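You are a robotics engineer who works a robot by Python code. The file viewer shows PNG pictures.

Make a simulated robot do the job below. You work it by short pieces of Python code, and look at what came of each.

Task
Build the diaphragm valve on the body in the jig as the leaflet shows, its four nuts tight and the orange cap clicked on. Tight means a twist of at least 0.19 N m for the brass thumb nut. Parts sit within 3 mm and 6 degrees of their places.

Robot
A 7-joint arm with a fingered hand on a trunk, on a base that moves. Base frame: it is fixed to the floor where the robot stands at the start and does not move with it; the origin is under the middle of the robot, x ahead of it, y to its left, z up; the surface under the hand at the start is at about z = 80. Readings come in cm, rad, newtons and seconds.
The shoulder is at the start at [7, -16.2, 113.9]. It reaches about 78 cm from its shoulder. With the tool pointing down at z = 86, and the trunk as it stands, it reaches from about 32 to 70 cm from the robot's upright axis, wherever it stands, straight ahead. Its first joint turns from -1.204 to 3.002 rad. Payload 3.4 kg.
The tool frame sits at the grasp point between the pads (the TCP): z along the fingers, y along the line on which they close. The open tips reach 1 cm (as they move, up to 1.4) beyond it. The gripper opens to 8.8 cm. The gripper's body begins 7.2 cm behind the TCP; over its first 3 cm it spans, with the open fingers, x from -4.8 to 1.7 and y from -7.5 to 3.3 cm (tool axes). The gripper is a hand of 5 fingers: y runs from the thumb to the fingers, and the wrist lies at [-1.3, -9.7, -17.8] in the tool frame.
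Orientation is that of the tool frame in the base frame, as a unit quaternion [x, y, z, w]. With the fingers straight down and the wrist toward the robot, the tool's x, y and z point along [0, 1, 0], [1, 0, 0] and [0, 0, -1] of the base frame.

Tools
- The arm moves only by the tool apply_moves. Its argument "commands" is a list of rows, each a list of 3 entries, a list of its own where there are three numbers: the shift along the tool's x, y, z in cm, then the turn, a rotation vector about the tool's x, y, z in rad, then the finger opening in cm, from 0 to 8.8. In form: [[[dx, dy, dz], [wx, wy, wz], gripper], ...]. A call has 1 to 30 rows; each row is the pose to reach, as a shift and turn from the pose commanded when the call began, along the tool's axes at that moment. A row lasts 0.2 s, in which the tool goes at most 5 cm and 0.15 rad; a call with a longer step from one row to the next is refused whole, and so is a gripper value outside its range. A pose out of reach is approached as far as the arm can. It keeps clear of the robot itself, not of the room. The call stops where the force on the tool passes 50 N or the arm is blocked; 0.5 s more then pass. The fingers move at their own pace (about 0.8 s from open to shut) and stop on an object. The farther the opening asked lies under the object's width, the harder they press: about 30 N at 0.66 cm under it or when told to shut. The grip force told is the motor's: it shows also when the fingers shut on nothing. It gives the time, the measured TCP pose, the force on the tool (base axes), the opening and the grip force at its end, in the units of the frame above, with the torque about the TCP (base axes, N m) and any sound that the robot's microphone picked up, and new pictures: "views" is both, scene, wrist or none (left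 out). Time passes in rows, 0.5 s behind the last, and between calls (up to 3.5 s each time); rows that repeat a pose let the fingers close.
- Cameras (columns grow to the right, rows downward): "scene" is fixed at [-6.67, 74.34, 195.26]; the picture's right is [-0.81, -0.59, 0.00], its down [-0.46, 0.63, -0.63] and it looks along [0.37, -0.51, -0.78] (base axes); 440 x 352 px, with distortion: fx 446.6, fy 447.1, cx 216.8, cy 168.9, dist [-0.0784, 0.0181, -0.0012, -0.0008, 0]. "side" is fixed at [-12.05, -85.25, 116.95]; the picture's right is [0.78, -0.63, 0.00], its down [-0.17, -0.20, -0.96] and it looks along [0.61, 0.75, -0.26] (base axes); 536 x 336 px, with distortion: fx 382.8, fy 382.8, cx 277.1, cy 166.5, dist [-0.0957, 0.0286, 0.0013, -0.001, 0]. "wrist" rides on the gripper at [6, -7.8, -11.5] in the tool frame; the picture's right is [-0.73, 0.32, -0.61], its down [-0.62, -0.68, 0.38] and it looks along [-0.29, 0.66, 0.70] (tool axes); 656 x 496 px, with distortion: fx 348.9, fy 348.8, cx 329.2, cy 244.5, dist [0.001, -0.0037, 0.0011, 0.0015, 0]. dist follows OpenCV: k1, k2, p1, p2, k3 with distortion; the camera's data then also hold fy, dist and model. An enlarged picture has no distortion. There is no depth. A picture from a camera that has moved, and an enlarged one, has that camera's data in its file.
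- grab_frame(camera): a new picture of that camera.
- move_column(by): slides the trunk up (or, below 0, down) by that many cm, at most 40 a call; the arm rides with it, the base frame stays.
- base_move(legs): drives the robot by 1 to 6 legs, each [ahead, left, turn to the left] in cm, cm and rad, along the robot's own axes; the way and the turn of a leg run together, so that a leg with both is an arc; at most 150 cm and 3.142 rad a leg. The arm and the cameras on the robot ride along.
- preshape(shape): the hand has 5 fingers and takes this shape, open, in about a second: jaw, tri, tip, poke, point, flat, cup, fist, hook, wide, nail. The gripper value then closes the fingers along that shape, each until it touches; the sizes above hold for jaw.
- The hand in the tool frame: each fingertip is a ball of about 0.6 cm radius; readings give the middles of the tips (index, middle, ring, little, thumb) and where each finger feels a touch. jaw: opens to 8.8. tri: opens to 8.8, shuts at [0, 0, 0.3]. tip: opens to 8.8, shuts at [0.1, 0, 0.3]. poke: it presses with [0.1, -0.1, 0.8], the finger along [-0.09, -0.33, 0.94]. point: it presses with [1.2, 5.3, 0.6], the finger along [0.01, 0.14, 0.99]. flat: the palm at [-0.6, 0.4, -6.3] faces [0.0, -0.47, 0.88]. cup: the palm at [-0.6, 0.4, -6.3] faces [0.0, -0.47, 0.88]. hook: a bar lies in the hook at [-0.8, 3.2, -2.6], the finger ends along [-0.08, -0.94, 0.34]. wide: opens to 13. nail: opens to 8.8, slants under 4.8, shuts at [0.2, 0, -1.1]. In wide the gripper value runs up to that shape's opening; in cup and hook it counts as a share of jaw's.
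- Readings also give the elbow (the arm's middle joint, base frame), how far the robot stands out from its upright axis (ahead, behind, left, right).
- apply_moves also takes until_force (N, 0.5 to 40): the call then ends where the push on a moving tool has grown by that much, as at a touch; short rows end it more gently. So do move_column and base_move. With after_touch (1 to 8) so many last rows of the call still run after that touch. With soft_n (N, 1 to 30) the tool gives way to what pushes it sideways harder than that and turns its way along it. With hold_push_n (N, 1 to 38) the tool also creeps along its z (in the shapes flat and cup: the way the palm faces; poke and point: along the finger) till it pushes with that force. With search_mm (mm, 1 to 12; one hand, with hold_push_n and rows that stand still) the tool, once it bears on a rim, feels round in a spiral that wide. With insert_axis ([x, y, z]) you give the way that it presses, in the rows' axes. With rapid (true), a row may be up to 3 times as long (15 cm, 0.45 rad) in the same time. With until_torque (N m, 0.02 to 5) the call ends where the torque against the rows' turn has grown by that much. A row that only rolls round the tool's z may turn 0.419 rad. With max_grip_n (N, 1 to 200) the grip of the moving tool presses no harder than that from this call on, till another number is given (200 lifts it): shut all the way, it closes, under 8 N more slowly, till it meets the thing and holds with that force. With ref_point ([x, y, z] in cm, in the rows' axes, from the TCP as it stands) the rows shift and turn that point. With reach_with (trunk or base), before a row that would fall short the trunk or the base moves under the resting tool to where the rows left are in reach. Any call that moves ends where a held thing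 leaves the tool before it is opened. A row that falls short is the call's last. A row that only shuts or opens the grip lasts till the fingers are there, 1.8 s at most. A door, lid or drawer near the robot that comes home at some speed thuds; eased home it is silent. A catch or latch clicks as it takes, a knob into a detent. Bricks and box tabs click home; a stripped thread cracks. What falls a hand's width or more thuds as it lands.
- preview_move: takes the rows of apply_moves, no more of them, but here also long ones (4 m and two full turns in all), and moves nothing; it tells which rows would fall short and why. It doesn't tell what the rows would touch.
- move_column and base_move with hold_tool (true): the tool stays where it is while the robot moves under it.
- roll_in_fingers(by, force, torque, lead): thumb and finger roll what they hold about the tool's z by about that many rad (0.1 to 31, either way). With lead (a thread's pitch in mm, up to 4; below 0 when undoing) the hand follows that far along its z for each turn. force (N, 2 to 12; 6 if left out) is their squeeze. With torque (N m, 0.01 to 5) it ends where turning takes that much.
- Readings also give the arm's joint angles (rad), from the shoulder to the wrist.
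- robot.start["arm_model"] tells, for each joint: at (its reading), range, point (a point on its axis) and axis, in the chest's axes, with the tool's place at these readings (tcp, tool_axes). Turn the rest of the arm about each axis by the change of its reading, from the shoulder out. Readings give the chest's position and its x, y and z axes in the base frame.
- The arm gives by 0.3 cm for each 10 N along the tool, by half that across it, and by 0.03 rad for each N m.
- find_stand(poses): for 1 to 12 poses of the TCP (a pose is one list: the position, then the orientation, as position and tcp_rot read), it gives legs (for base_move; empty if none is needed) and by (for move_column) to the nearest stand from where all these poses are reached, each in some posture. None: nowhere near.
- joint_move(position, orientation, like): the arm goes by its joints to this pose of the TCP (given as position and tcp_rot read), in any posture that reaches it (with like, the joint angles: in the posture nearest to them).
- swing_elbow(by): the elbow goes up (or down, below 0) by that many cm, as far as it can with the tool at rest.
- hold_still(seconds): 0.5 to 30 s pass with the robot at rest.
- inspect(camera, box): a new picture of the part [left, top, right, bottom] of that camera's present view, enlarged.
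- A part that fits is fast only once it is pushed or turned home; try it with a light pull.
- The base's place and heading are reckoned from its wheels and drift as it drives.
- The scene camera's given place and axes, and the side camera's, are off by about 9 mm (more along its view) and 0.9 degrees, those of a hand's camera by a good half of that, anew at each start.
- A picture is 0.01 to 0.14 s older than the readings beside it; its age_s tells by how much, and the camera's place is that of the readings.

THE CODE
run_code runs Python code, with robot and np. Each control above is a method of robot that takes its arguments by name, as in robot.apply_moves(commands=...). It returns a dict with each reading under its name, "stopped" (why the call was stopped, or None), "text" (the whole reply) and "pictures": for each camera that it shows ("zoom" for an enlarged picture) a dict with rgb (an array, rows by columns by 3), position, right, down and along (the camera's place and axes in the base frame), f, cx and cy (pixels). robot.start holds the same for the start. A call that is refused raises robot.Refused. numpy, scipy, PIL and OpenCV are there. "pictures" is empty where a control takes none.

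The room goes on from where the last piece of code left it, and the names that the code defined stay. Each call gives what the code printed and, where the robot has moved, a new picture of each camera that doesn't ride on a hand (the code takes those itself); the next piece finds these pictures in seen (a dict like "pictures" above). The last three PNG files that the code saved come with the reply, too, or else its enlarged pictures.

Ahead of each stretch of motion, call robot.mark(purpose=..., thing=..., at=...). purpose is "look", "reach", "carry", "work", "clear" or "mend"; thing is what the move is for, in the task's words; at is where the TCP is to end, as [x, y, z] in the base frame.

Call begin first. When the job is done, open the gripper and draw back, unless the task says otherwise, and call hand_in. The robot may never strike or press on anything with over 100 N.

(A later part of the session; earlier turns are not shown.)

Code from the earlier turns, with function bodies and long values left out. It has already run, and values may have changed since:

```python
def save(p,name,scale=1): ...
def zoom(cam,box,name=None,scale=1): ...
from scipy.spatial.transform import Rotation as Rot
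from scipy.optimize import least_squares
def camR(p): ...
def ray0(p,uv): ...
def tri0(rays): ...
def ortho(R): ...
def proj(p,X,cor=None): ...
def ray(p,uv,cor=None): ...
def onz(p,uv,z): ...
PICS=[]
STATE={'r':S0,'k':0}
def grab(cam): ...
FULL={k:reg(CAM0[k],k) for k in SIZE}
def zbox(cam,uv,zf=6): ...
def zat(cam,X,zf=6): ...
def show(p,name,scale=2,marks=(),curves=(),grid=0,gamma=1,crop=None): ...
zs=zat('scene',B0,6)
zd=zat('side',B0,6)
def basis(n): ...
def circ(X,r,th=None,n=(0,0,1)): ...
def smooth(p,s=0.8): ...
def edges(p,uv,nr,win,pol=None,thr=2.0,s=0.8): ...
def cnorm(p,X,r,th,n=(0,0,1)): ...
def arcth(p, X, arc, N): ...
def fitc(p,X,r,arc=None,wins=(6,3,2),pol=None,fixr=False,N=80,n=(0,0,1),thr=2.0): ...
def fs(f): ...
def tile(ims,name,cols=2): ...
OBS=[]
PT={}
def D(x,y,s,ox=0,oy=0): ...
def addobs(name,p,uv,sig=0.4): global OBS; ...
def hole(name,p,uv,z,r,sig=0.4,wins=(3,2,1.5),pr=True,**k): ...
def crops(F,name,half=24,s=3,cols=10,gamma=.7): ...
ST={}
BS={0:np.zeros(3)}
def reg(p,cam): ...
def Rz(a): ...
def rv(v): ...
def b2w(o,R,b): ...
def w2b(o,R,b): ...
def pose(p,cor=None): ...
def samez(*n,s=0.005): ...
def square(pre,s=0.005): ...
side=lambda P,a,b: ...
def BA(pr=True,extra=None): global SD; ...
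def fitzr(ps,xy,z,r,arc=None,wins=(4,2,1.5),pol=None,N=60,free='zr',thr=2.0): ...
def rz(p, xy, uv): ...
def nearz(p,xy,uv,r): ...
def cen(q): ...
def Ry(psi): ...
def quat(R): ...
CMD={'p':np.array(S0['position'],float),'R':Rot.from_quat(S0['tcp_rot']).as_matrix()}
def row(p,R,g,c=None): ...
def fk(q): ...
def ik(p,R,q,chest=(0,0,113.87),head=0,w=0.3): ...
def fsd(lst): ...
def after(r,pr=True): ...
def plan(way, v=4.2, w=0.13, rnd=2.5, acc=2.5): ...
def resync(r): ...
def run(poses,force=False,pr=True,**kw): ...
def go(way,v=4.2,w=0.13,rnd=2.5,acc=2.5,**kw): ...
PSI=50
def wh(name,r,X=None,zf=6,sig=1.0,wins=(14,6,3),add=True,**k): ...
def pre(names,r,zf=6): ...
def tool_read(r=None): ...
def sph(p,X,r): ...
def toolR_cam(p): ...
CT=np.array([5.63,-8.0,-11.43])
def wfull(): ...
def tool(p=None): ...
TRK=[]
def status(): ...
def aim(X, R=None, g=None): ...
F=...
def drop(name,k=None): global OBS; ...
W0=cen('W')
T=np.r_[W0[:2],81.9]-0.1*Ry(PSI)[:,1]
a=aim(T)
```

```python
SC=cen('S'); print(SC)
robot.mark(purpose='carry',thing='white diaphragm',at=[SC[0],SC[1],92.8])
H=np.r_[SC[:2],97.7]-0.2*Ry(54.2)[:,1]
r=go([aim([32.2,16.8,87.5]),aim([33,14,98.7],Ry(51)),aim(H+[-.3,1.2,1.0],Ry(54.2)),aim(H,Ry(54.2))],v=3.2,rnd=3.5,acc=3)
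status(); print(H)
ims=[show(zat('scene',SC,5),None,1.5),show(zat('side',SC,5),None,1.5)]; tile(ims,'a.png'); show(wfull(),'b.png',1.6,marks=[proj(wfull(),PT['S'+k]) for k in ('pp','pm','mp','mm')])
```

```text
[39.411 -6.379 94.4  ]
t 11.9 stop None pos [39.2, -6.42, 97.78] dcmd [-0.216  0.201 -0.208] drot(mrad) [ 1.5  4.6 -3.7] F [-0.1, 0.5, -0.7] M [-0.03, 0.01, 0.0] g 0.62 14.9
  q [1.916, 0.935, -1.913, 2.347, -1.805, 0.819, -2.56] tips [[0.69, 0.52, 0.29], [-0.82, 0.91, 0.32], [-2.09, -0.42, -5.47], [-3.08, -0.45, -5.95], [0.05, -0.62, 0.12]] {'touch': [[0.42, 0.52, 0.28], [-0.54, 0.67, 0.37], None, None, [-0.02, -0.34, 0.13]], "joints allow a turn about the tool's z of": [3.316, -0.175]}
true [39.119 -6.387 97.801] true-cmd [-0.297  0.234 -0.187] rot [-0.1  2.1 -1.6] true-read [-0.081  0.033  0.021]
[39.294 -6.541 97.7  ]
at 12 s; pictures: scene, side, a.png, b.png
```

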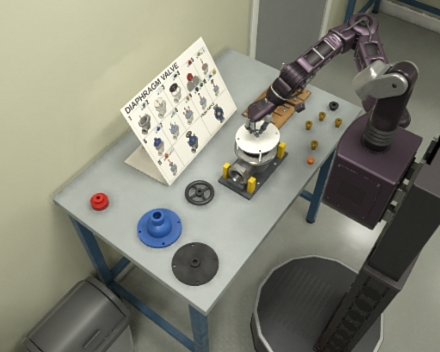

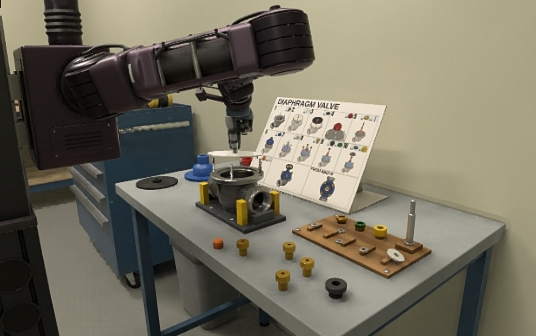

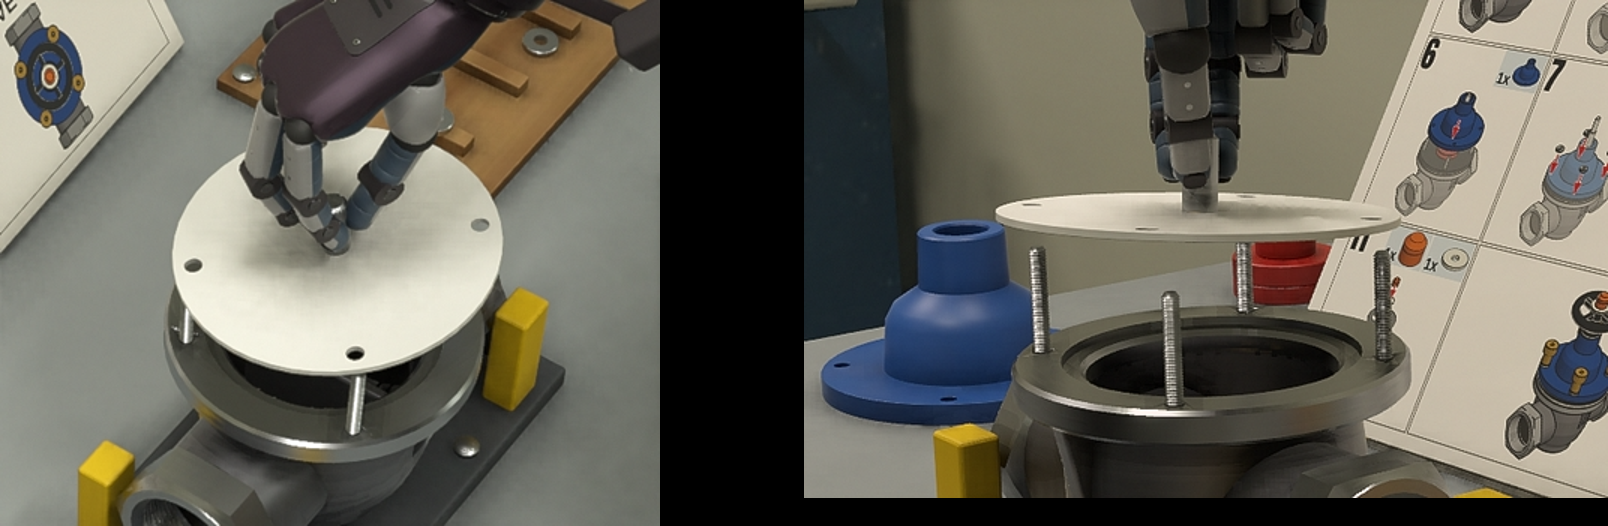

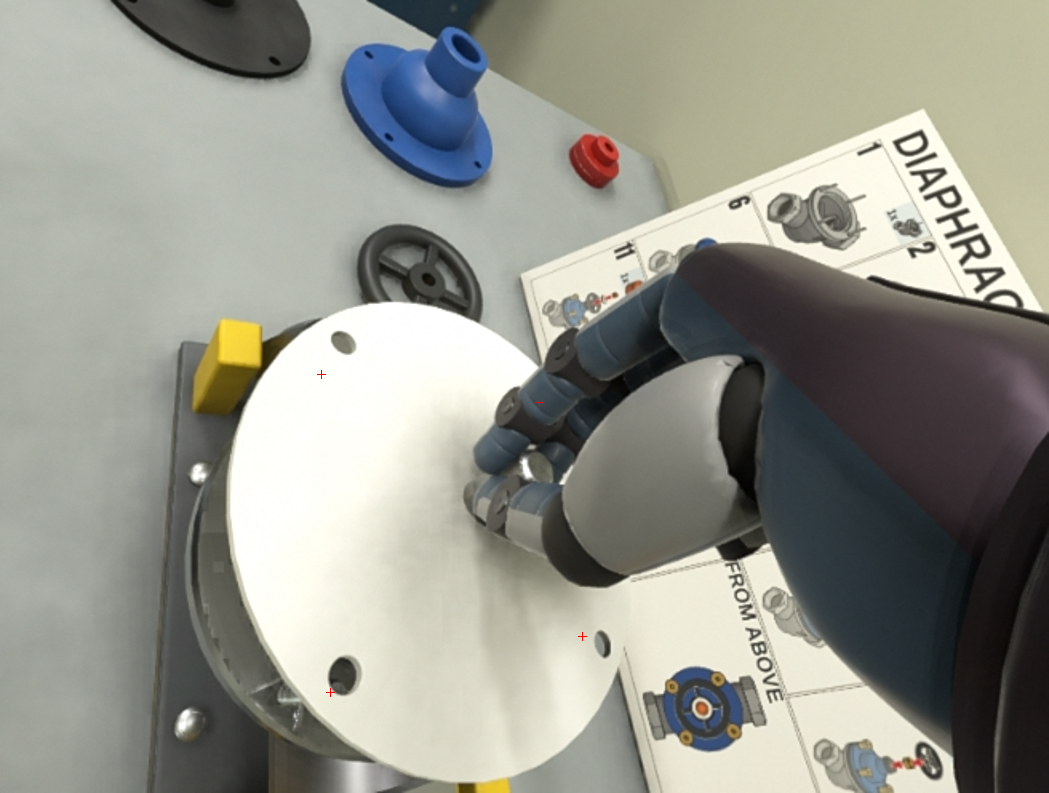

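```python
RB=5.9
HL={k:np.array([sx,sy,0])*RB/2**.5 for k,(sx,sy) in dict(pp=(1,1),mp=(-1,1),mm=(-1,-1),pm=(1,-1)).items()}
def fitpts(obs,t,R):
    def f(x): return np.concatenate([(proj(p,x[:3]+rv(x[3:])@R@X)-uv)/s for p,X,uv,s in obs])
    s=least_squares(f,np.r_[t,0,0,0]); return s.x[:3],rv(s.x[3:])@R,s.fun
def fitrig(items,t,R,wins=(6,3,2),free=(0,1,2,3,4,5),prior=None,pr=True):
    # items: (pic, centre in part, radius, arc, polarity, weight, N)
    t=np.array(t,float); free=list(free); t00,R00=t.copy(),R.copy()
    for win in wins:
        E=[]
        for p,c,r,arc,pol,wt,N in items:
            X=t+R@np.array(c,float); th=arcth(p,X,arc,N); n=R[:,2]
            P3=circ(X,r,th,n); uv,nr=cnorm(p,X,r,th,n); sc_=p['f']/np.linalg.norm(X-pose(p)[0])/22
            e,ok,b=edges(p,uv,nr,max(1.5,win*max(1,sc_**.7)) if win>2 else win*max(1,sc_**.5),pol)
            E.append((p,(P3[ok]-t)@R,e[ok],nr[ok],wt,max(1,sc_**.5)))
        def full(x): w=np.zeros(6); w[free]=x; return w
        def f(x,sep=False):
            w=full(x); Rn=rv(w[3:])@R
            o=[((proj(p,t+w[:3]+L@Rn.T)-e)*nr).sum(1)/s for p,L,e,nr,wt,s in E]
            if sep: return o
            o=np.concatenate([a*E[i][4] for i,a in enumerate(o)])
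            if prior is not None: o=np.r_[o,np.r_[t+w[:3]-t00,Rot.from_matrix(Rn@R00.T).as_rotvec()]/prior*0.3]
            return o
        s=least_squares(f,np.zeros(len(free)),loss='cauchy',f_scale=max(.35,win/8),x_scale=np.array([.05]*3+[.01]*3)[free])
        rs=f(s.x,True); w=full(s.x); t=t+w[:3]; R=rv(w[3:])@R
    if pr: print('fit',t,'rot deg',np.degrees(Rot.from_matrix(R).as_rotvec()),' '.join('%s%d/%d:%.2f'%(E[i][0]['cam'][:2],(np.abs(a)<1).sum(),items[i][6],np.median(np.abs(a)) if len(a) else 9) for i,a in enumerate(rs)))
    return t,R
def overlay(p,items,t,R,name=None,scale=1.5,gamma=1,extra=(),**k):
    cs=[proj(p,circ(t+R@np.array(c,float),r,arcth(p,t+R@np.array(c,float),arc,min(N,70)),R[:,2])) for q,c,r,arc,pol,wt,N in items if q is p]
    return show(p,name,scale,curves=cs,gamma=gamma,marks=[proj(p,x) for x in extra],**k)
p1,p2=[p for p in PICS if p['k']==STATE['k'] and p['cam']=='scene'][0],[p for p in PICS if p['k']==STATE['k'] and p['cam']=='side'][0]; pw=wfull()
ob=[(pw,HL[k],D(*v,1.6),.5) for k,v in dict(mp=(343,342),mm=(345,675),pm=(602,643)).items()]+[(p1,HL[k],D(*v,1.5),.5) for k,v in dict(pp=(193,265),mp=(355,353),mm=(480,225)).items()]+[(p2,HL[k],D(*v,1.5,804),.5) for k,v in dict(mp=(1032,205),mm=(1147,229),pm=(1371,218),pp=(1247,196)).items()]
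t,R,res=fitpts(ob,SC+[0,0,1.5],np.eye(3)); print(t,np.degrees(Rot.from_matrix(R).as_rotvec()),res)
def disc_fixed(t,R,rim=6.74,pol=-1,hp=1,hs=('pp','mp','mm')):
    a=zat('scene',t,6); b=zat('side',t-[0,0,1],6)
    it=[(a,(0,0,0),rim,[(-120,120)],pol,1,120),(b,(0,0,0),rim,[(60,165),(195,300)],pol,1,120)]+[(a,HL[k],.372,None,hp,1,30) for k in hs]
    return it,a,b
it,a,b=disc_fixed(t,R); t1,R1=fitrig(it,t,R)
iw=[(zat('wrist',t+R@HL[k],6),HL[k],.374,None,1,1,60) for k in ('mp','mm','pm')]+[(pw,(0,0,0),6.74,[(-100,100)],-1,1,100)]
t2,R2=fitrig(iw,t,R,wins=(3,2,2))
tile([overlay(a,it,t1,R1),overlay(b,it,t1,R1)],'a.png'); tile([overlay(i[0],iw,t2,R2,scale=.7) for i in iw],'b.png')
F=[wh('wheel',.545,pol=1),wh('red',.65,pol=1),wh('Bmm',.374,pol=1,wins=(6,3,2)),wh('Bmp',.374,pol=1,wins=(6,3,2)),wh('Kpm',.374,pol=1,wins=(6,3,2))]
```

```text
[39.191 -6.312 95.764] [-4.71   5.645 -4.19 ] [-1.606  1.841 -2.105 -0.48  -1.908  0.542 -1.368  0.215 -1.427 -0.503 -2.186 -1.733  0.064 -0.809  0.766 -1.017  1.024 -0.811 -0.514 -0.786]
fit [39.126 -6.311 95.744] rot deg [-4.509  5.647 -4.308] sc90/120:0.27 si108/120:0.14 sc30/30:0.13 sc30/30:0.31 sc30/30:0.17
fit [39.211 -6.348 95.857] rot deg [-4.66   5.677 -4.258] wr60/60:0.12 wr56/60:0.14 wr60/60:0.09 wr67/100:0.51
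wheel X=[47.547 12.675 81.221] r=0.546 rms=0.07 n=80 d [0.08  0.069 0.   ]
red X=[70.398 34.374 83.132] r=0.649 rms=0.08 n=80 d [0.056 0.112 0.   ]
Bmm X=[45.741 25.263 80.807] r=0.376 rms=0.17 n=80 d [0.047 0.074 0.   ]
Bmp X=[44.613 33.549 80.807] r=0.375 rms=0.22 n=80 d [0.028 0.079 0.   ]
Kpm X=[37.591 28.569 80.407] r=0.381 rms=0.19 n=80 d [0.02  0.083 0.   ]
at 12 s; pictures: a.png, b.png
```

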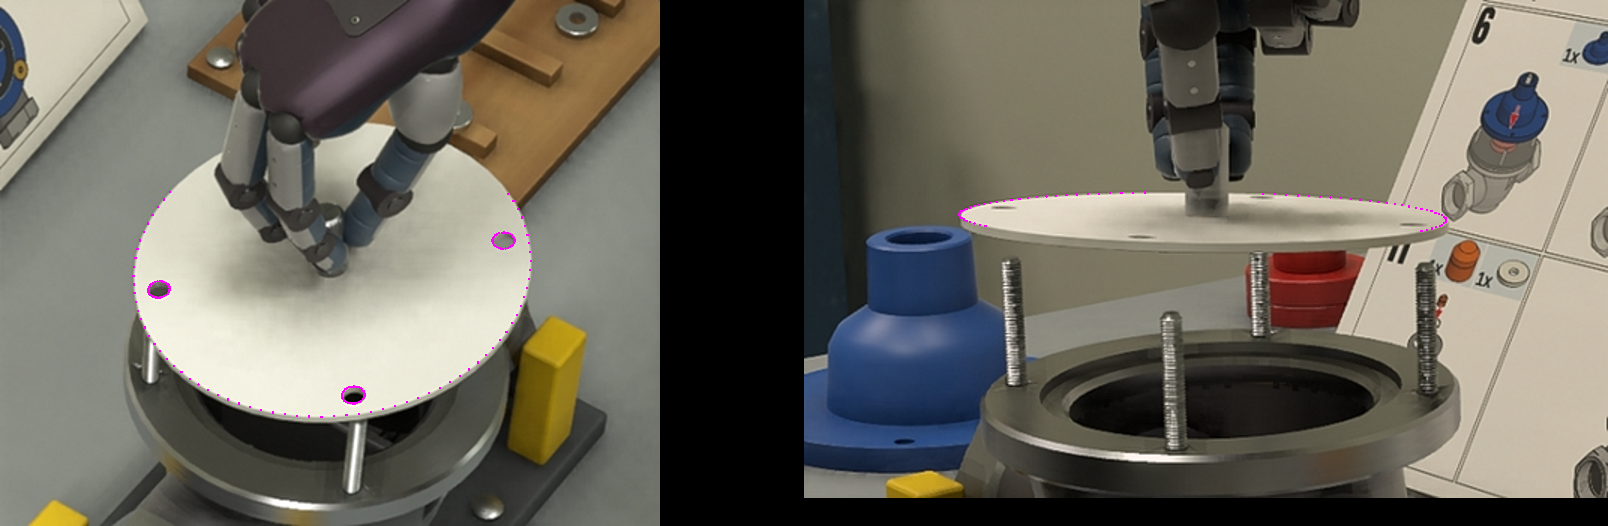

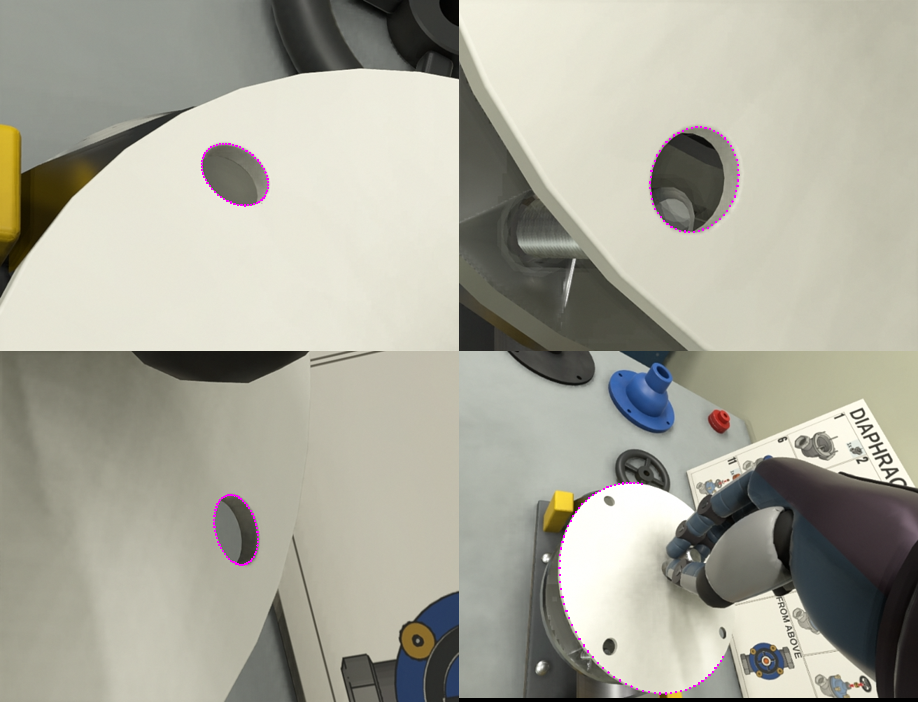

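```python
def tie(tag,items,t,R,t2=None,R2=None):
    pass
for k in ('mp','mm','pm'):
    nm='h1'+k; addobs(nm,a,proj(a,t1+R1@HL[k]),.3); addobs(nm,b,proj(b,t1+R1@HL[k]),.3); q=[i[0] for i in iw if i[1] is HL[k]][0]; addobs(nm,q,proj(q,t2+R2@HL[k]),1.)
BA(); print(ST[STATE['k']])
t1,R1=fitrig(it+iw[:3],t1,R1,wins=(3,2,2))
def syaw(): d=PT['Spp']+PT['Spm']-PT['Smp']-PT['Smm']; return np.arctan2(d[1],d[0])
SC=cen('S'); print(SC,np.degrees(syaw())); status()
def carry(t,R,td,Rd=None,g=None):
    p,Rt=tool(); Q=np.eye(3) if Rd is None else Rd@R.T
    return aim(np.array(td,float)+Q@(p-t),Q@Rt,g)
def inhand(t,R):
    p,Rt=tool(); return Rt.T@(t-p),Rt.T@R
IH=inhand(t1,R1); print(IH[0])
r=go([carry(t1,R1,np.r_[SC[:2],95.15],Rz(syaw()))],v=1,w=.05,acc=2,until_force=4)
p,Rt=status(); t,R=p+Rt@IH[0],Rt@IH[1]; print('pred',t)
it,a,b=disc_fixed(t,R); t1,R1=fitrig(it,t,R); print('err',t1-SC, inhand(t1,R1)[0])
tile([overlay(a,it,t1,R1),overlay(b,it,t1,R1)],'a.png')
```

```text
cost 25.8 nobs 190
scene [-8.62  -9.436 -4.223 -0.455 -0.181 -1.229] +- [0.961 1.869 1.86  0.267 0.237 0.338]
side [ 7.058 -0.434  9.158  0.623 -0.042  1.289] +- [0.963 2.274 1.1   0.228 0.311 0.224]
wrist [1.317 1.752 0.175 0.016 0.369 0.007] +- [1.941 1.638 1.984 0.199 0.151 0.235]
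[ 0.    -0.    -0.001 -0.024  0.02  -0.077]
fit [39.157 -6.287 95.748] rot deg [-4.641  5.638 -4.288] sc87/120:0.36 si109/120:0.21 sc30/30:0.25 sc29/30:0.34 sc30/30:0.09 wr60/60:0.12 wr56/60:0.11 wr60/60:0.11
[39.445 -6.345 94.391] 0.09573273868206734
true [39.058 -6.337 97.692] true-cmd [-0.358  0.284 -0.296] rot [ 0.2  1.9 -3.1] true-read [-0.142  0.083 -0.088]
[-0.06   0.106  1.943]
t 13.8 stop None pos [39.45, -6.71, 97.09] dcmd [-0.074  0.14  -0.27 ] drot(mrad) [ 0.1 -4.1 -6.4] F [0.7, 0.4, -2.2] M [-0.01, 0.01, -0.04] g 0.59 14.7
  q [1.854, 1.026, -1.916, 2.386, -1.925, 0.698, -2.641] tips [[0.69, 0.42, 0.19], [-1.02, 0.81, 0.44], [-2.09, -0.42, -5.47], [-3.08, -0.45, -5.95], [0.22, -0.39, 0.01]] {'touch': [[0.4, 0.4, 0.25], [-0.68, 0.69, 0.37], None, None, [0.15, -0.08, 0.1]], "joints allow a turn about the tool's z of": [0.349, -0.175]}
true [39.132 -6.699 97.03 ] true-cmd [-0.392  0.151 -0.33 ] rot [-1.4 -2.9 -6.5] true-read [-0.318  0.011 -0.06 ]
pred [39.422 -6.483 95.117]
fit [39.611 -6.481 95.142] rot deg [-2.267  2.739 -1.246] sc68/120:0.24 si112/120:0.09 sc0/30:9.00 sc0/30:9.00 sc0/30:9.00
err [ 0.166 -0.136  0.751] [-0.221  0.208  1.937]
at 14 s; pictures: scene, side, a.png
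```

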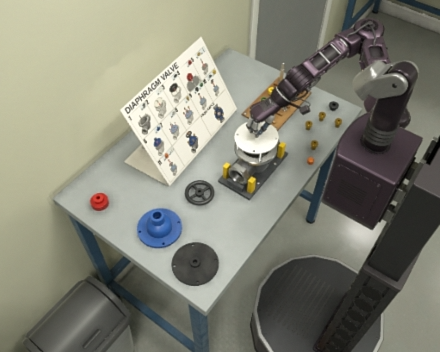

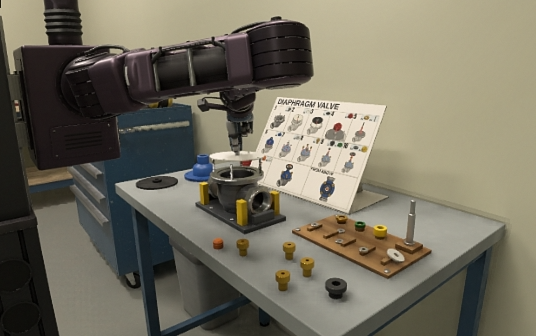

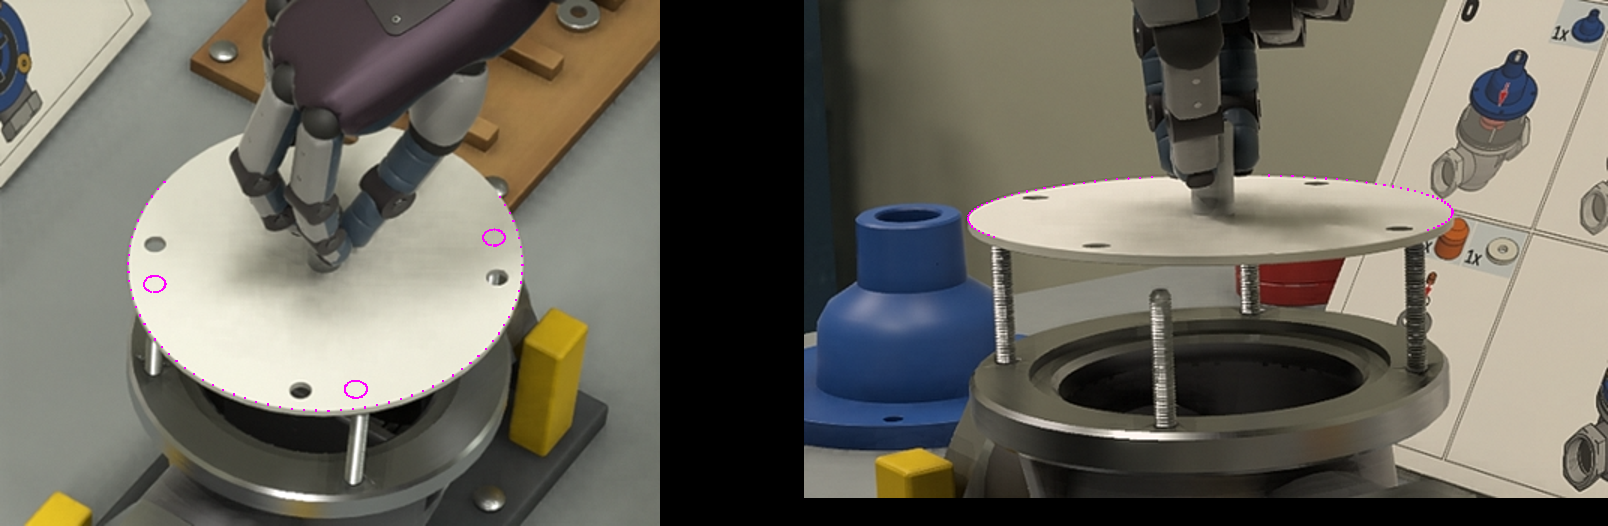

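```python
ob=[(a,HL[k],D(*v,1.5),.5) for k,v in dict(pp=(155,244),mp=(300,390),mm=(497,277)).items()]+[(b,HL[k],D(*v,1.5,804),.5) for k,v in dict(mp=(1035,198),mm=(1097,245),pm=(1399,229),pp=(1316,183)).items()]
t,R,res=fitpts(ob,t1,R1); t1,R1=fitrig(it,t,R,wins=(3,2,2))
for ang in (0,-90):
    c=carry(t1,R1,np.r_[SC[:2],95.15],Rz(syaw()+np.radians(ang))); pl=plan([c]); print(ang,robot.preview_move(commands=[row(*x) for x in pl])['text'].split('fingertips')[0])
show(zat('wrist',tool()[0],4),'a.png',1.4); show(wfull(),'b.png',1.3)
```

```text
fit [39.615 -6.479 95.143] rot deg [ -2.71    2.362 -19.283] sc81/120:0.22 si112/120:0.08 sc30/30:0.12 sc30/30:0.20 sc29/30:0.14
0 would fall short: row 4, 5 (row 4: joint 3, 7 at its end (1 is at the shoulder); short by 0.1 cm and 0.122 rad; another posture of the arm reaches the last pose; with reach_with the robot looks for a place from which the rows are in reach)

-90 would fall short: row 5, 6, 7, 8, 9, 10, 11, 12 (row 5: joint 4 at its end (1 is at the shoulder); short by 0.2 cm and 0.14 rad; another posture of the arm reaches the last pose; with reach_with the robot looks for a place from which the rows are in reach)
at 14 s; pictures: scene, side, a.png, b.png
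```

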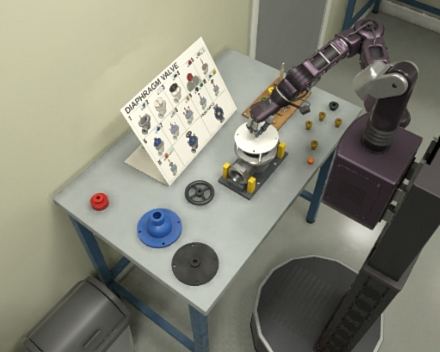

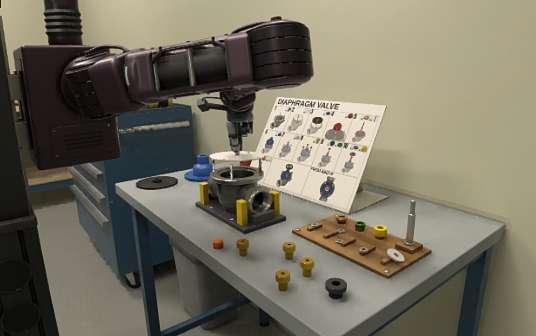

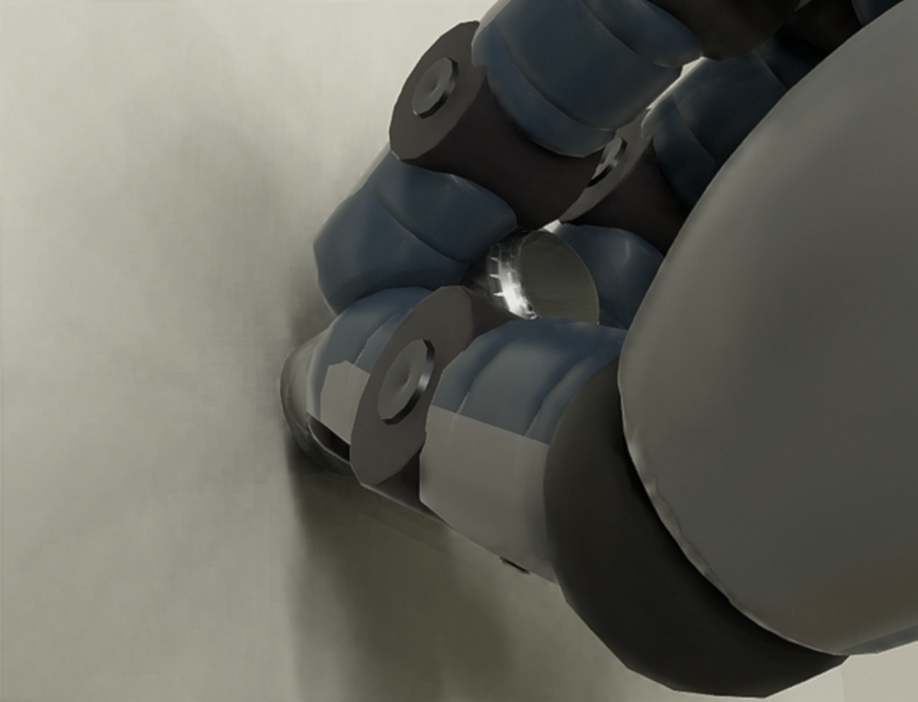

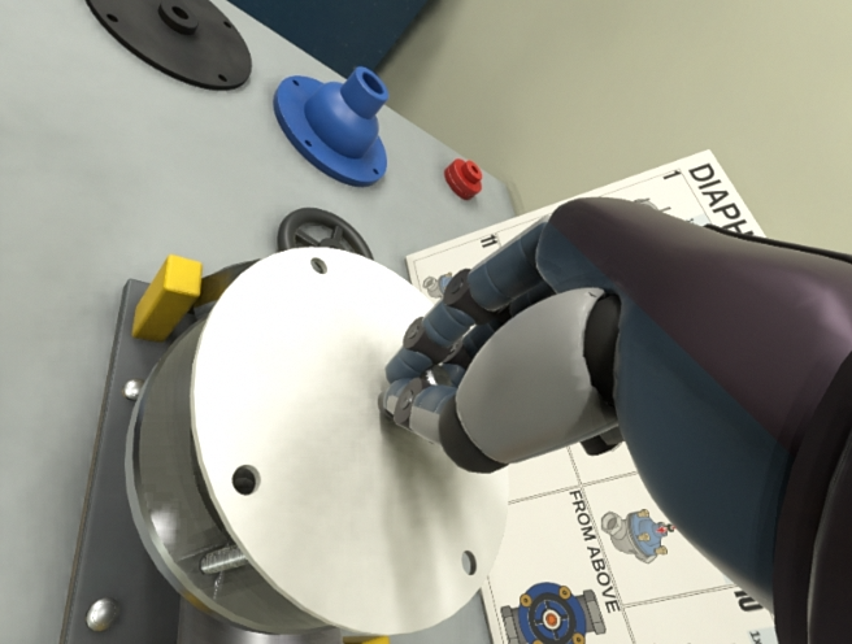

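```python
robot.mark(purpose='mend',thing='white diaphragm',at=[39.1,-6.6,97.2])
c=carry(t1,R1,np.r_[SC[:2],95.25],Rz(np.radians(3))@R1)
pl=plan([c],v=1,w=.05,acc=2); r=run(pl+[pl[-1]]*3,max_grip_n=6)
p,Rt=status()
a=zat('scene',t1,6); b=zat('side',t1-[0,0,1],6); tile([show(a,None,1.5),show(b,None,1.5)],'a.png')
```

```text
t 15.1 stop None pos [39.3, -6.62, 97.3] dcmd [-0.066  0.121 -0.168] drot(mrad) [ 1.2 -1.1 -4.6] F [0.0, 0.0, -2.1] M [0.01, 0.01, 0.0] g 0.49 5.8
  q [1.864, 1.026, -1.923, 2.367, -1.848, 0.67, -2.747] tips [[0.69, 0.42, 0.19], [-0.68, 1.1, 0.38], [-2.09, -0.42, -5.47], [-3.08, -0.45, -5.95], [0.22, -0.57, 0.08]] {'mean force': [0.2, 0.08, -1.28], 'touch': [[0.36, 0.38, 0.28], [-0.51, 0.96, 0.32], None, None, [0.09, -0.08, 0.18]], "joints allow a turn about the tool's z of": [0.349, 0.0]}
true [39.207 -6.559 97.214] true-cmd [-0.159  0.182 -0.253] rot [ 0.2 -3.6 -5.2] true-read [-0.093  0.061 -0.086]
at 15 s; pictures: scene, side, a.png
```

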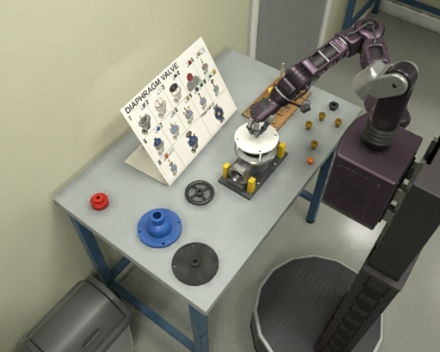

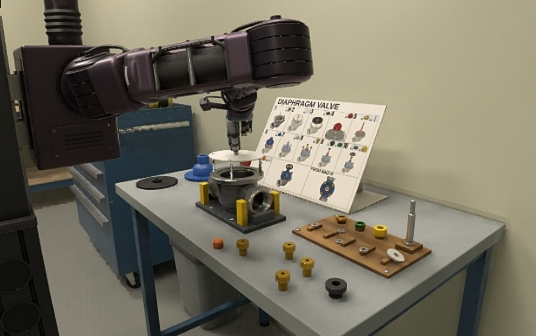

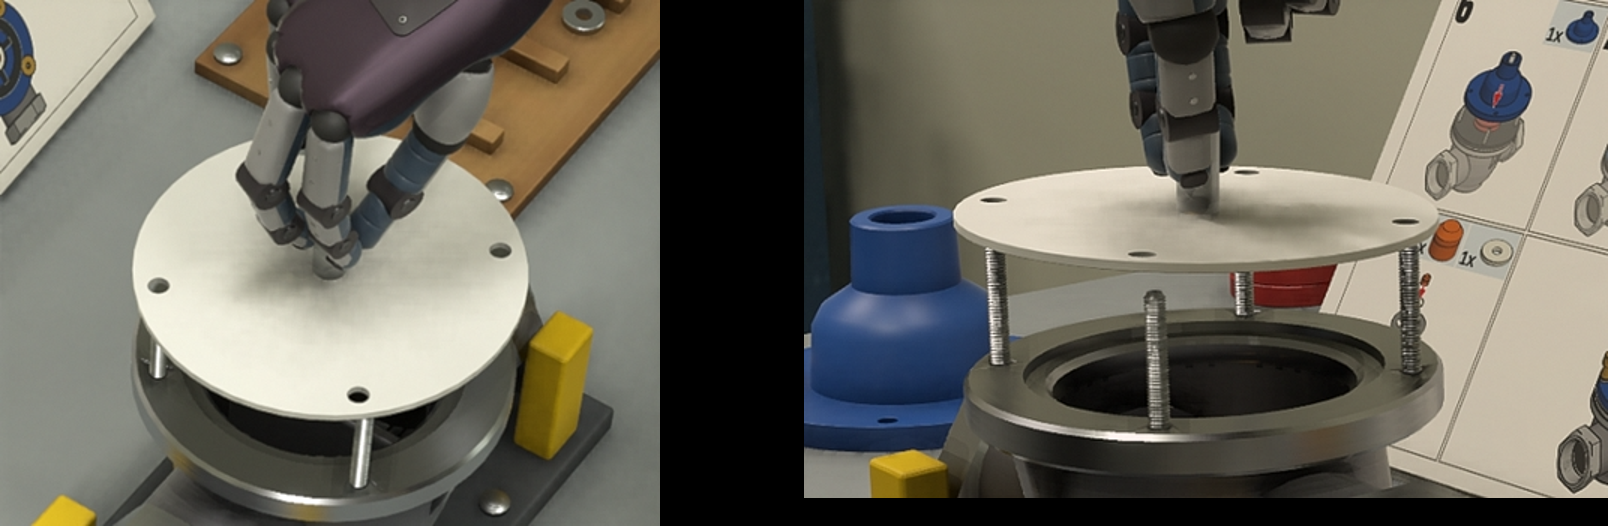

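```python
ob=[(a,HL[k],D(*v,1.5),.5) for k,v in dict(pp=(158,285),mp=(358,394),mm=(500,250)).items()]+[(b,HL[k],D(*v,1.5,804),.5) for k,v in dict(mp=(993,200),mm=(1141,254),pm=(1405,221),pp=(1247,172)).items()]
t,R,res=fitpts(ob,t1,R1)
def meas_disc(t,R,pol=-1,hp=1,wins=(5,3,2)):
    global a,b,it
    it,a,b=disc_fixed(t,R,pol=pol,hp=hp); t1,R1=fitrig(it,t,R,wins=wins)
    print(' centre err',t1-SC,' holes-studs',[np.round((t1+R1@HL[k]-PT['S'+k]),2).tolist() for k in HL])
    return t1,R1
t1,R1=meas_disc(t,R)
# stud axes from their silhouettes, as a check on the tips
def stud_axis(ps,X0,z0,z1,r=0.28):
    X=np.array(X0[:2],float)
    for win in (3,2):
        E=[]
        for p in ps:
            zz=np.linspace(z0,z1,25); o,_=pose(p); d=np.r_[X,0]-o; s=np.array([-d[1],d[0],0]); s/=np.linalg.norm(s)
            for sg in (-1,1):
                P=np.c_[np.tile(X,(25,1)),zz]+sg*r*s; uv=proj(p,P); tg=proj(p,P+[0,0,.01])-uv; tg/=np.linalg.norm(tg,axis=1)[:,None]; nr=np.c_[tg[:,1],-tg[:,0]]
                nr*=np.sign(((proj(p,P+sg*.01*s)-uv)*nr).sum(1))[:,None]
                e,ok,_=edges(p,uv,nr,win); E.append((p,zz[ok],sg*s,e[ok],nr[ok]))
        def f(x): return np.concatenate([((proj(p,np.c_[np.tile(x[:2],(len(zz),1)),zz]+x[2]*s)-e)*nr).sum(1) for p,zz,s,e,nr in E])
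        q=least_squares(f,np.r_[X,r],loss='cauchy',f_scale=.4,x_scale=.02); X=q.x[:2]; r=q.x[2]
    return X,r,np.median(np.abs(q.fun))
for k in HL: X,r_,m=stud_axis([zs,zd],PT['S'+k],91.2,94.0); print(k,X-PT['S'+k][:2],r_,m)
```

```text
fit [39.463 -6.239 95.234] rot deg [-0.023  2.37  -2.197] sc87/120:0.19 si112/120:0.09 sc30/30:0.14 sc30/30:0.29 sc28/30:0.22
 centre err [0.018 0.106 0.843]  holes-studs [[0.17, -0.07, 0.67], [0.2, 0.26, 1.01], [-0.13, 0.28, 1.02], [-0.16, -0.05, 0.68]]
pp [ 0.009 -0.037] 0.26987542210705884 0.1323900661581418
mp [-0.031 -0.057] 0.2538374153614242 0.09138155237967346
mm [-0.006 -0.044] 0.2776297320734527 0.08138341858105633
pm [0.098 0.098] 0.252875187625005 0.1639154528021743
at 15 s; pictures: 245_zoom.png, 246_zoom.png
```

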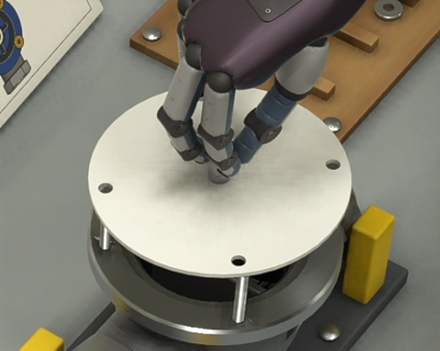

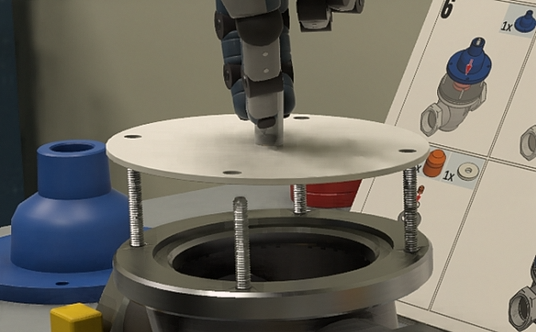

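```python
robot.mark(purpose='carry',thing='white diaphragm',at=[39.2,-6.6,93.0])
SCa=SC+[-.01,-.03,0]
IH=inhand(t1,R1)
r=go([carry(t1,R1,np.r_[SCa[:2],94.85],Rz(syaw()))],v=.5,w=.03,acc=2,until_force=3)
p,Rt=status(); t,R=p+Rt@IH[0],Rt@IH[1]; print('pred',t)
t1,R1=meas_disc(t,R)
tile([overlay(a,it,t1,R1),overlay(b,it,t1,R1)],'a.png')
```

```text
t 16.2 stop None pos [39.13, -6.7, 96.99] dcmd [-0.139  0.189 -0.082] drot(mrad) [ 4.6  2.1 -5.7] F [-0.4, -0.3, -1.0] M [0.02, 0.01, 0.06] g 0.56 5.6
  q [1.848, 1.044, -1.929, 2.375, -1.869, 0.642, -2.8] tips [[0.69, 0.42, 0.19], [-0.68, 1.1, 0.38], [-2.09, -0.42, -5.47], [-3.08, -0.45, -5.95], [0.29, -0.64, 0.13]] {'touch': [[0.43, 0.3, 0.27], [-0.51, 0.87, 0.41], None, None, [0.25, -0.15, 0.19]], "joints allow a turn about the tool's z of": [0.349, 0.0]}
true [39.093 -6.83  96.848] true-cmd [-0.176  0.059 -0.224] rot [ 3.6  2.1 -5.6] true-read [-0.037 -0.13  -0.142]
pred [39.407 -6.492 94.879]
fit [39.396 -6.298 94.904] rot deg [ 0.114  0.743 -0.08 ] sc92/120:0.18 si114/120:0.09 sc30/30:0.10 sc30/30:0.26 sc30/30:0.22
 centre err [-0.048  0.046  0.514]  holes-studs [[-0.04, 0.03, 0.47], [-0.03, 0.05, 0.58], [-0.05, 0.07, 0.56], [-0.07, 0.04, 0.45]]
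at 16 s; pictures: scene, side, a.png
```

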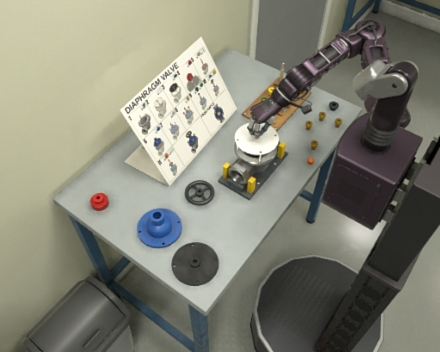

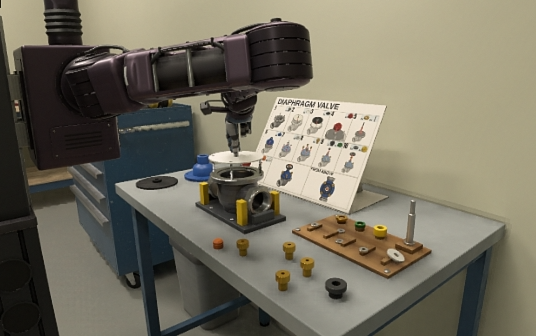

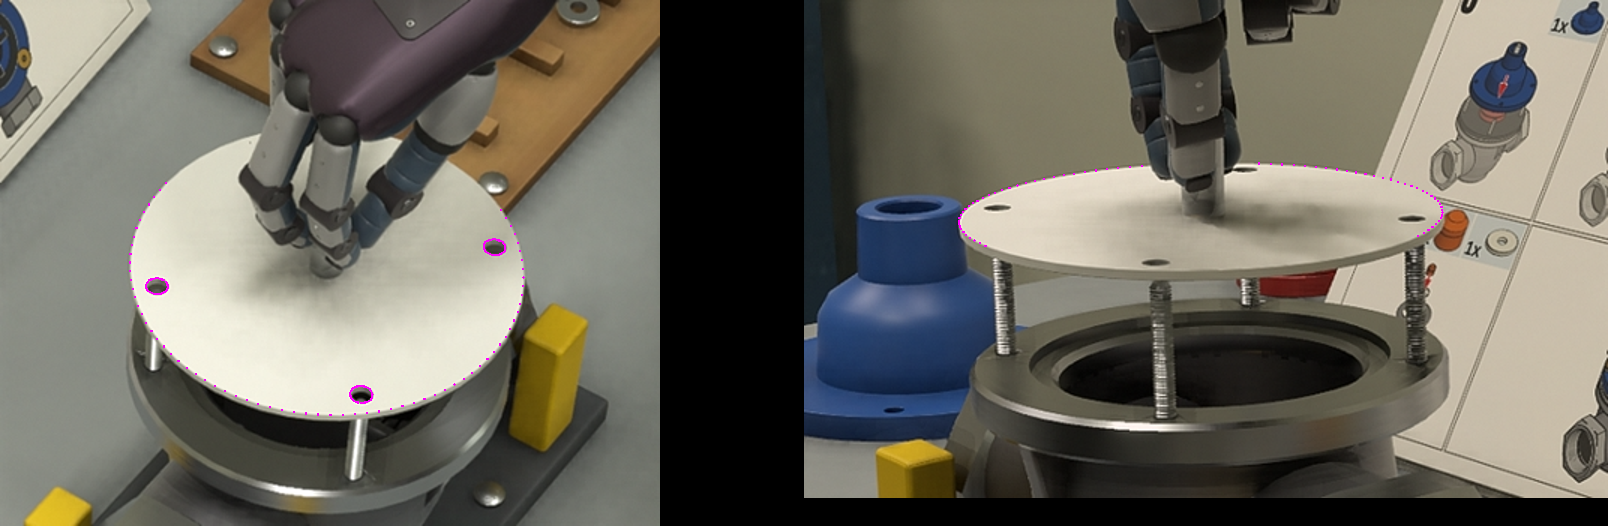

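```python
c1=carry(t1,R1,np.r_[SCa[:2],94.6]); c2=carry(t1,R1,np.r_[SCa[:2],90.9])
r=run(plan([c1,c2],v=.45,rnd=0,acc=2),until_force=3.5)
status()
a=zat('scene',SC-[0,0,2],6); b=zat('side',SC-[0,0,2],6); tile([show(a,None,1.5),show(b,None,1.5)],'a.png')
```

```text
t 19.1 stop stopped in row 10: the force on the tool changed by as much as was asked; the commanded pose now lies on the row's line, as far along as the tool got pos [39.21, -6.84, 92.99] dcmd [-0.097  0.126 -0.077] drot(mrad) [ 4.6  2.1 -5.7] F [0.1, 0.9, 1.1] M [-0.02, -0.03, 0.0] g 0.61 6.1
  q [1.747, 1.035, -1.981, 2.36, -2.053, 0.586, -2.737] tips [[0.69, 0.42, 0.19], [-0.68, 1.1, 0.38], [-2.09, -0.42, -5.47], [-3.08, -0.45, -5.95], [0.29, -0.64, 0.13]] {'touch': [[0.43, 0.37, 0.4], [-0.55, 0.92, 0.36], None, None, [0.28, -0.1, 0.25]], "joints allow a turn about the tool's z of": [0.349, 0.0], 'stopped in row 10': "the force on the tool changed by as much as was asked; the commanded pose now lies on the row's line, as far along as the tool got"}
  TEXT: 
true [39.109 -6.794 93.019] true-cmd [-0.101  0.046  0.029] rot [ 0.9 -1.1  2.9] true-read [-0.101  0.046  0.029]
at 19 s; pictures: scene, side, a.png
```

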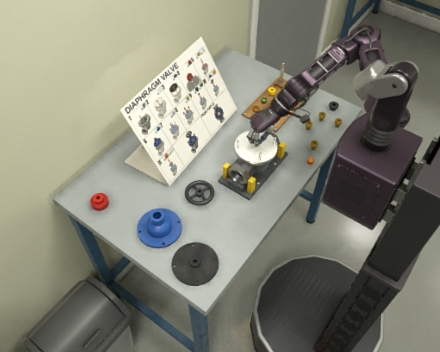

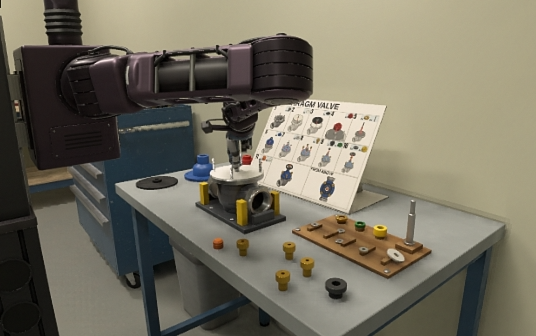

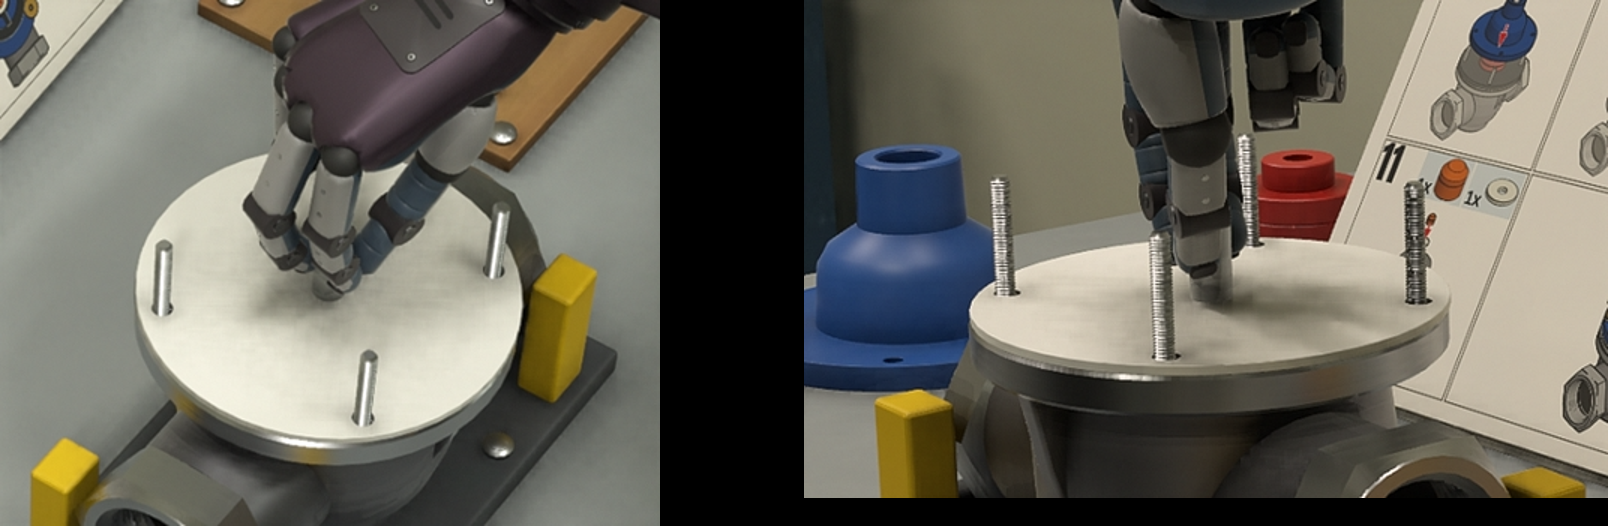

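```python
CMD['R']=c2[1]; CMD['p']=np.r_[c2[0][:2],93.2]
def resync(r,poses=None,start=None):
    x=np.array(r['position'],float)+OFFR
    if poses is not None and r['stopped'] and 'on the row' in r['stopped']:
        import re
        i=int(re.search(r'row (\d+)',r['stopped']).group(1))-1
        A=([start]+list(poses)); best=None
        for j in range(max(0,i-2),min(i+1,len(poses))):
            d=A[j+1][0]-A[j][0]; s=np.clip((x-A[j][0])@d/max(d@d,1e-9),0,1); e=np.linalg.norm(A[j][0]+s*d-x)
            if best is None or e<best[0]: best=(e,A[j][0]+s*d,rv(s*Rot.from_matrix(A[j+1][1]@A[j][1].T).as_rotvec())@A[j][1],A[j+1][2])
        CMD['p'],CMD['R'],CMD['g']=best[1:]
    else: CMD['p']=x; CMD['R']=Rot.from_quat(r['tcp_rot']).as_matrix()
OFFR=np.array([.1,-.13,.15])
def run(poses,force=False,pr=True,**kw):
    assert len(poses)<=30,len(poses)
    rows=[row(*a) for a in poses]; start=(CMD['p'].copy(),CMD['R'].copy(),CMD['g'])
    if not force:
        pv=robot.preview_move(commands=rows)
        if 'every row is in reach' not in pv['text']: print('NOT RUN:',pv['text'].split('fingertips')[0]); raise RuntimeError('reach')
    r=robot.apply_moves(commands=rows,**kw)
    CMD['p'],CMD['R'],CMD['g']=np.array(poses[-1][0],float),poses[-1][1],poses[-1][2]
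    if r['stopped'] or kw.get('hold_push_n') or kw.get('soft_n'): resync(r,poses,start)
    after(r,pr)
    return r
def pv(way):
    t=robot.preview_move(commands=[row(*x) for x in way])['text'].split('fingertips')[0].strip(); return 'ok' if 'every row' in t else t[:150]
K0=cen('K'); print(K0)
for psi in (40,45,50,55,60,70,90):
    print(psi,pv([([39.3,-7,99],Ry(55),3),(np.r_[K0[:2],92],Ry(psi),4),(np.r_[K0[:2],81.3],Ry(psi),4),(np.r_[K0[:2],98],Ry(psi),4),([39.3,-6.4,98],Ry(psi if psi<70 else psi-90),3),([39.3,-6.4,92],Ry(psi if psi<70 else psi-90),3)]))
```

```text
[33.358 32.721 80.381]
40 would fall short: row 2, 3, 4 (row 2: joint 2, 6 at its end (1 is at the shoulder); short by 1.8 cm and 0.017 rad; another posture of the arm reaches 
45 would fall short: row 2, 3, 4 (row 2: joint 2 at its end (1 is at the shoulder); short by 1.2 cm and 0.0 rad; another posture of the arm reaches the l
50 would fall short: row 2, 3, 4 (row 2: joint 2 at its end (1 is at the shoulder); short by 0.5 cm and 0.0 rad; another posture of the arm reaches the l
55 would fall short: row 3 (row 3: the arm would meet the robot's body; short by 2.9 cm and 0.0 rad; another posture of the arm reaches the last pose; wi
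60 ok
70 ok
90 ok
at 19 s; pictures: scene, side
```

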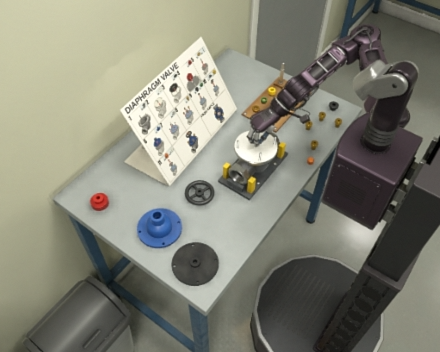

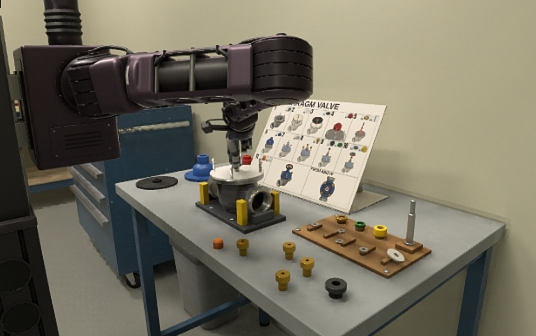

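```python
QN=np.array([1.8,0.5,-1.9,2.1,-2.0,1.0,-1.9])
def marg(X,psi,base,h=113.87):
    q,e,m,el=ik(X,Ry(psi),QN,chest=np.array([base[0],base[1],h]),head=base[2]); return '%.2f%s'%(m,'' if e<.05 else '!')
for base in [(-10,8,0),(-8,10,0),(-15,5,.35),(-12,8,.2),(-12,2,.35)]:
    for psi in (25,35,45):
        print(base,psi,marg([33.4,32.7,81.3],psi,base),marg([33.4,32.7,96],psi,base),marg([39.4,-6.4,97],psi,base),marg([39.4,-6.4,92],psi,base))
print(onz(FULL['scene'],(207,306),79.95),onz(FULL['scene'],(55,198),79.95),onz(FULL['scene'],(365,110),79.95))
show(zbox('scene',(215,300),3),'a.png',2,grid=50)
```

```text
(-10, 8, 0) 25 0.13 0.14 0.45 0.46
(-10, 8, 0) 35 0.19 0.20 0.34 0.39
(-10, 8, 0) 45 0.23 0.25 0.02 0.05
(-8, 10, 0) 25 0.17 0.19 0.38 0.39
(-8, 10, 0) 35 0.24 0.25 0.30 0.35
(-8, 10, 0) 45 0.29 0.30 0.00 0.02
(-15, 5, 0.35) 25 0.38 0.36 0.37 0.46
(-15, 5, 0.35) 35 0.46 0.41 0.30 0.34
(-15, 5, 0.35) 45 0.55 0.47 0.01 0.03
(-12, 8, 0.2) 25 0.34 0.36 0.40 0.43
(-12, 8, 0.2) 35 0.41 0.42 0.28 0.32
(-12, 8, 0.2) 45 0.47 0.48 0.00! 0.00
(-12, 2, 0.35) 25 0.34 0.34 0.31 0.32
(-12, 2, 0.35) 35 0.41 0.39 0.36 0.37
(-12, 2, 0.35) 45 0.46 0.45 0.21 0.25
[22.982 40.673 79.95 ] [83.552 41.685 79.95 ] [ 21.188 -54.324  79.95 ]
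at 19 s; pictures: a.png
```

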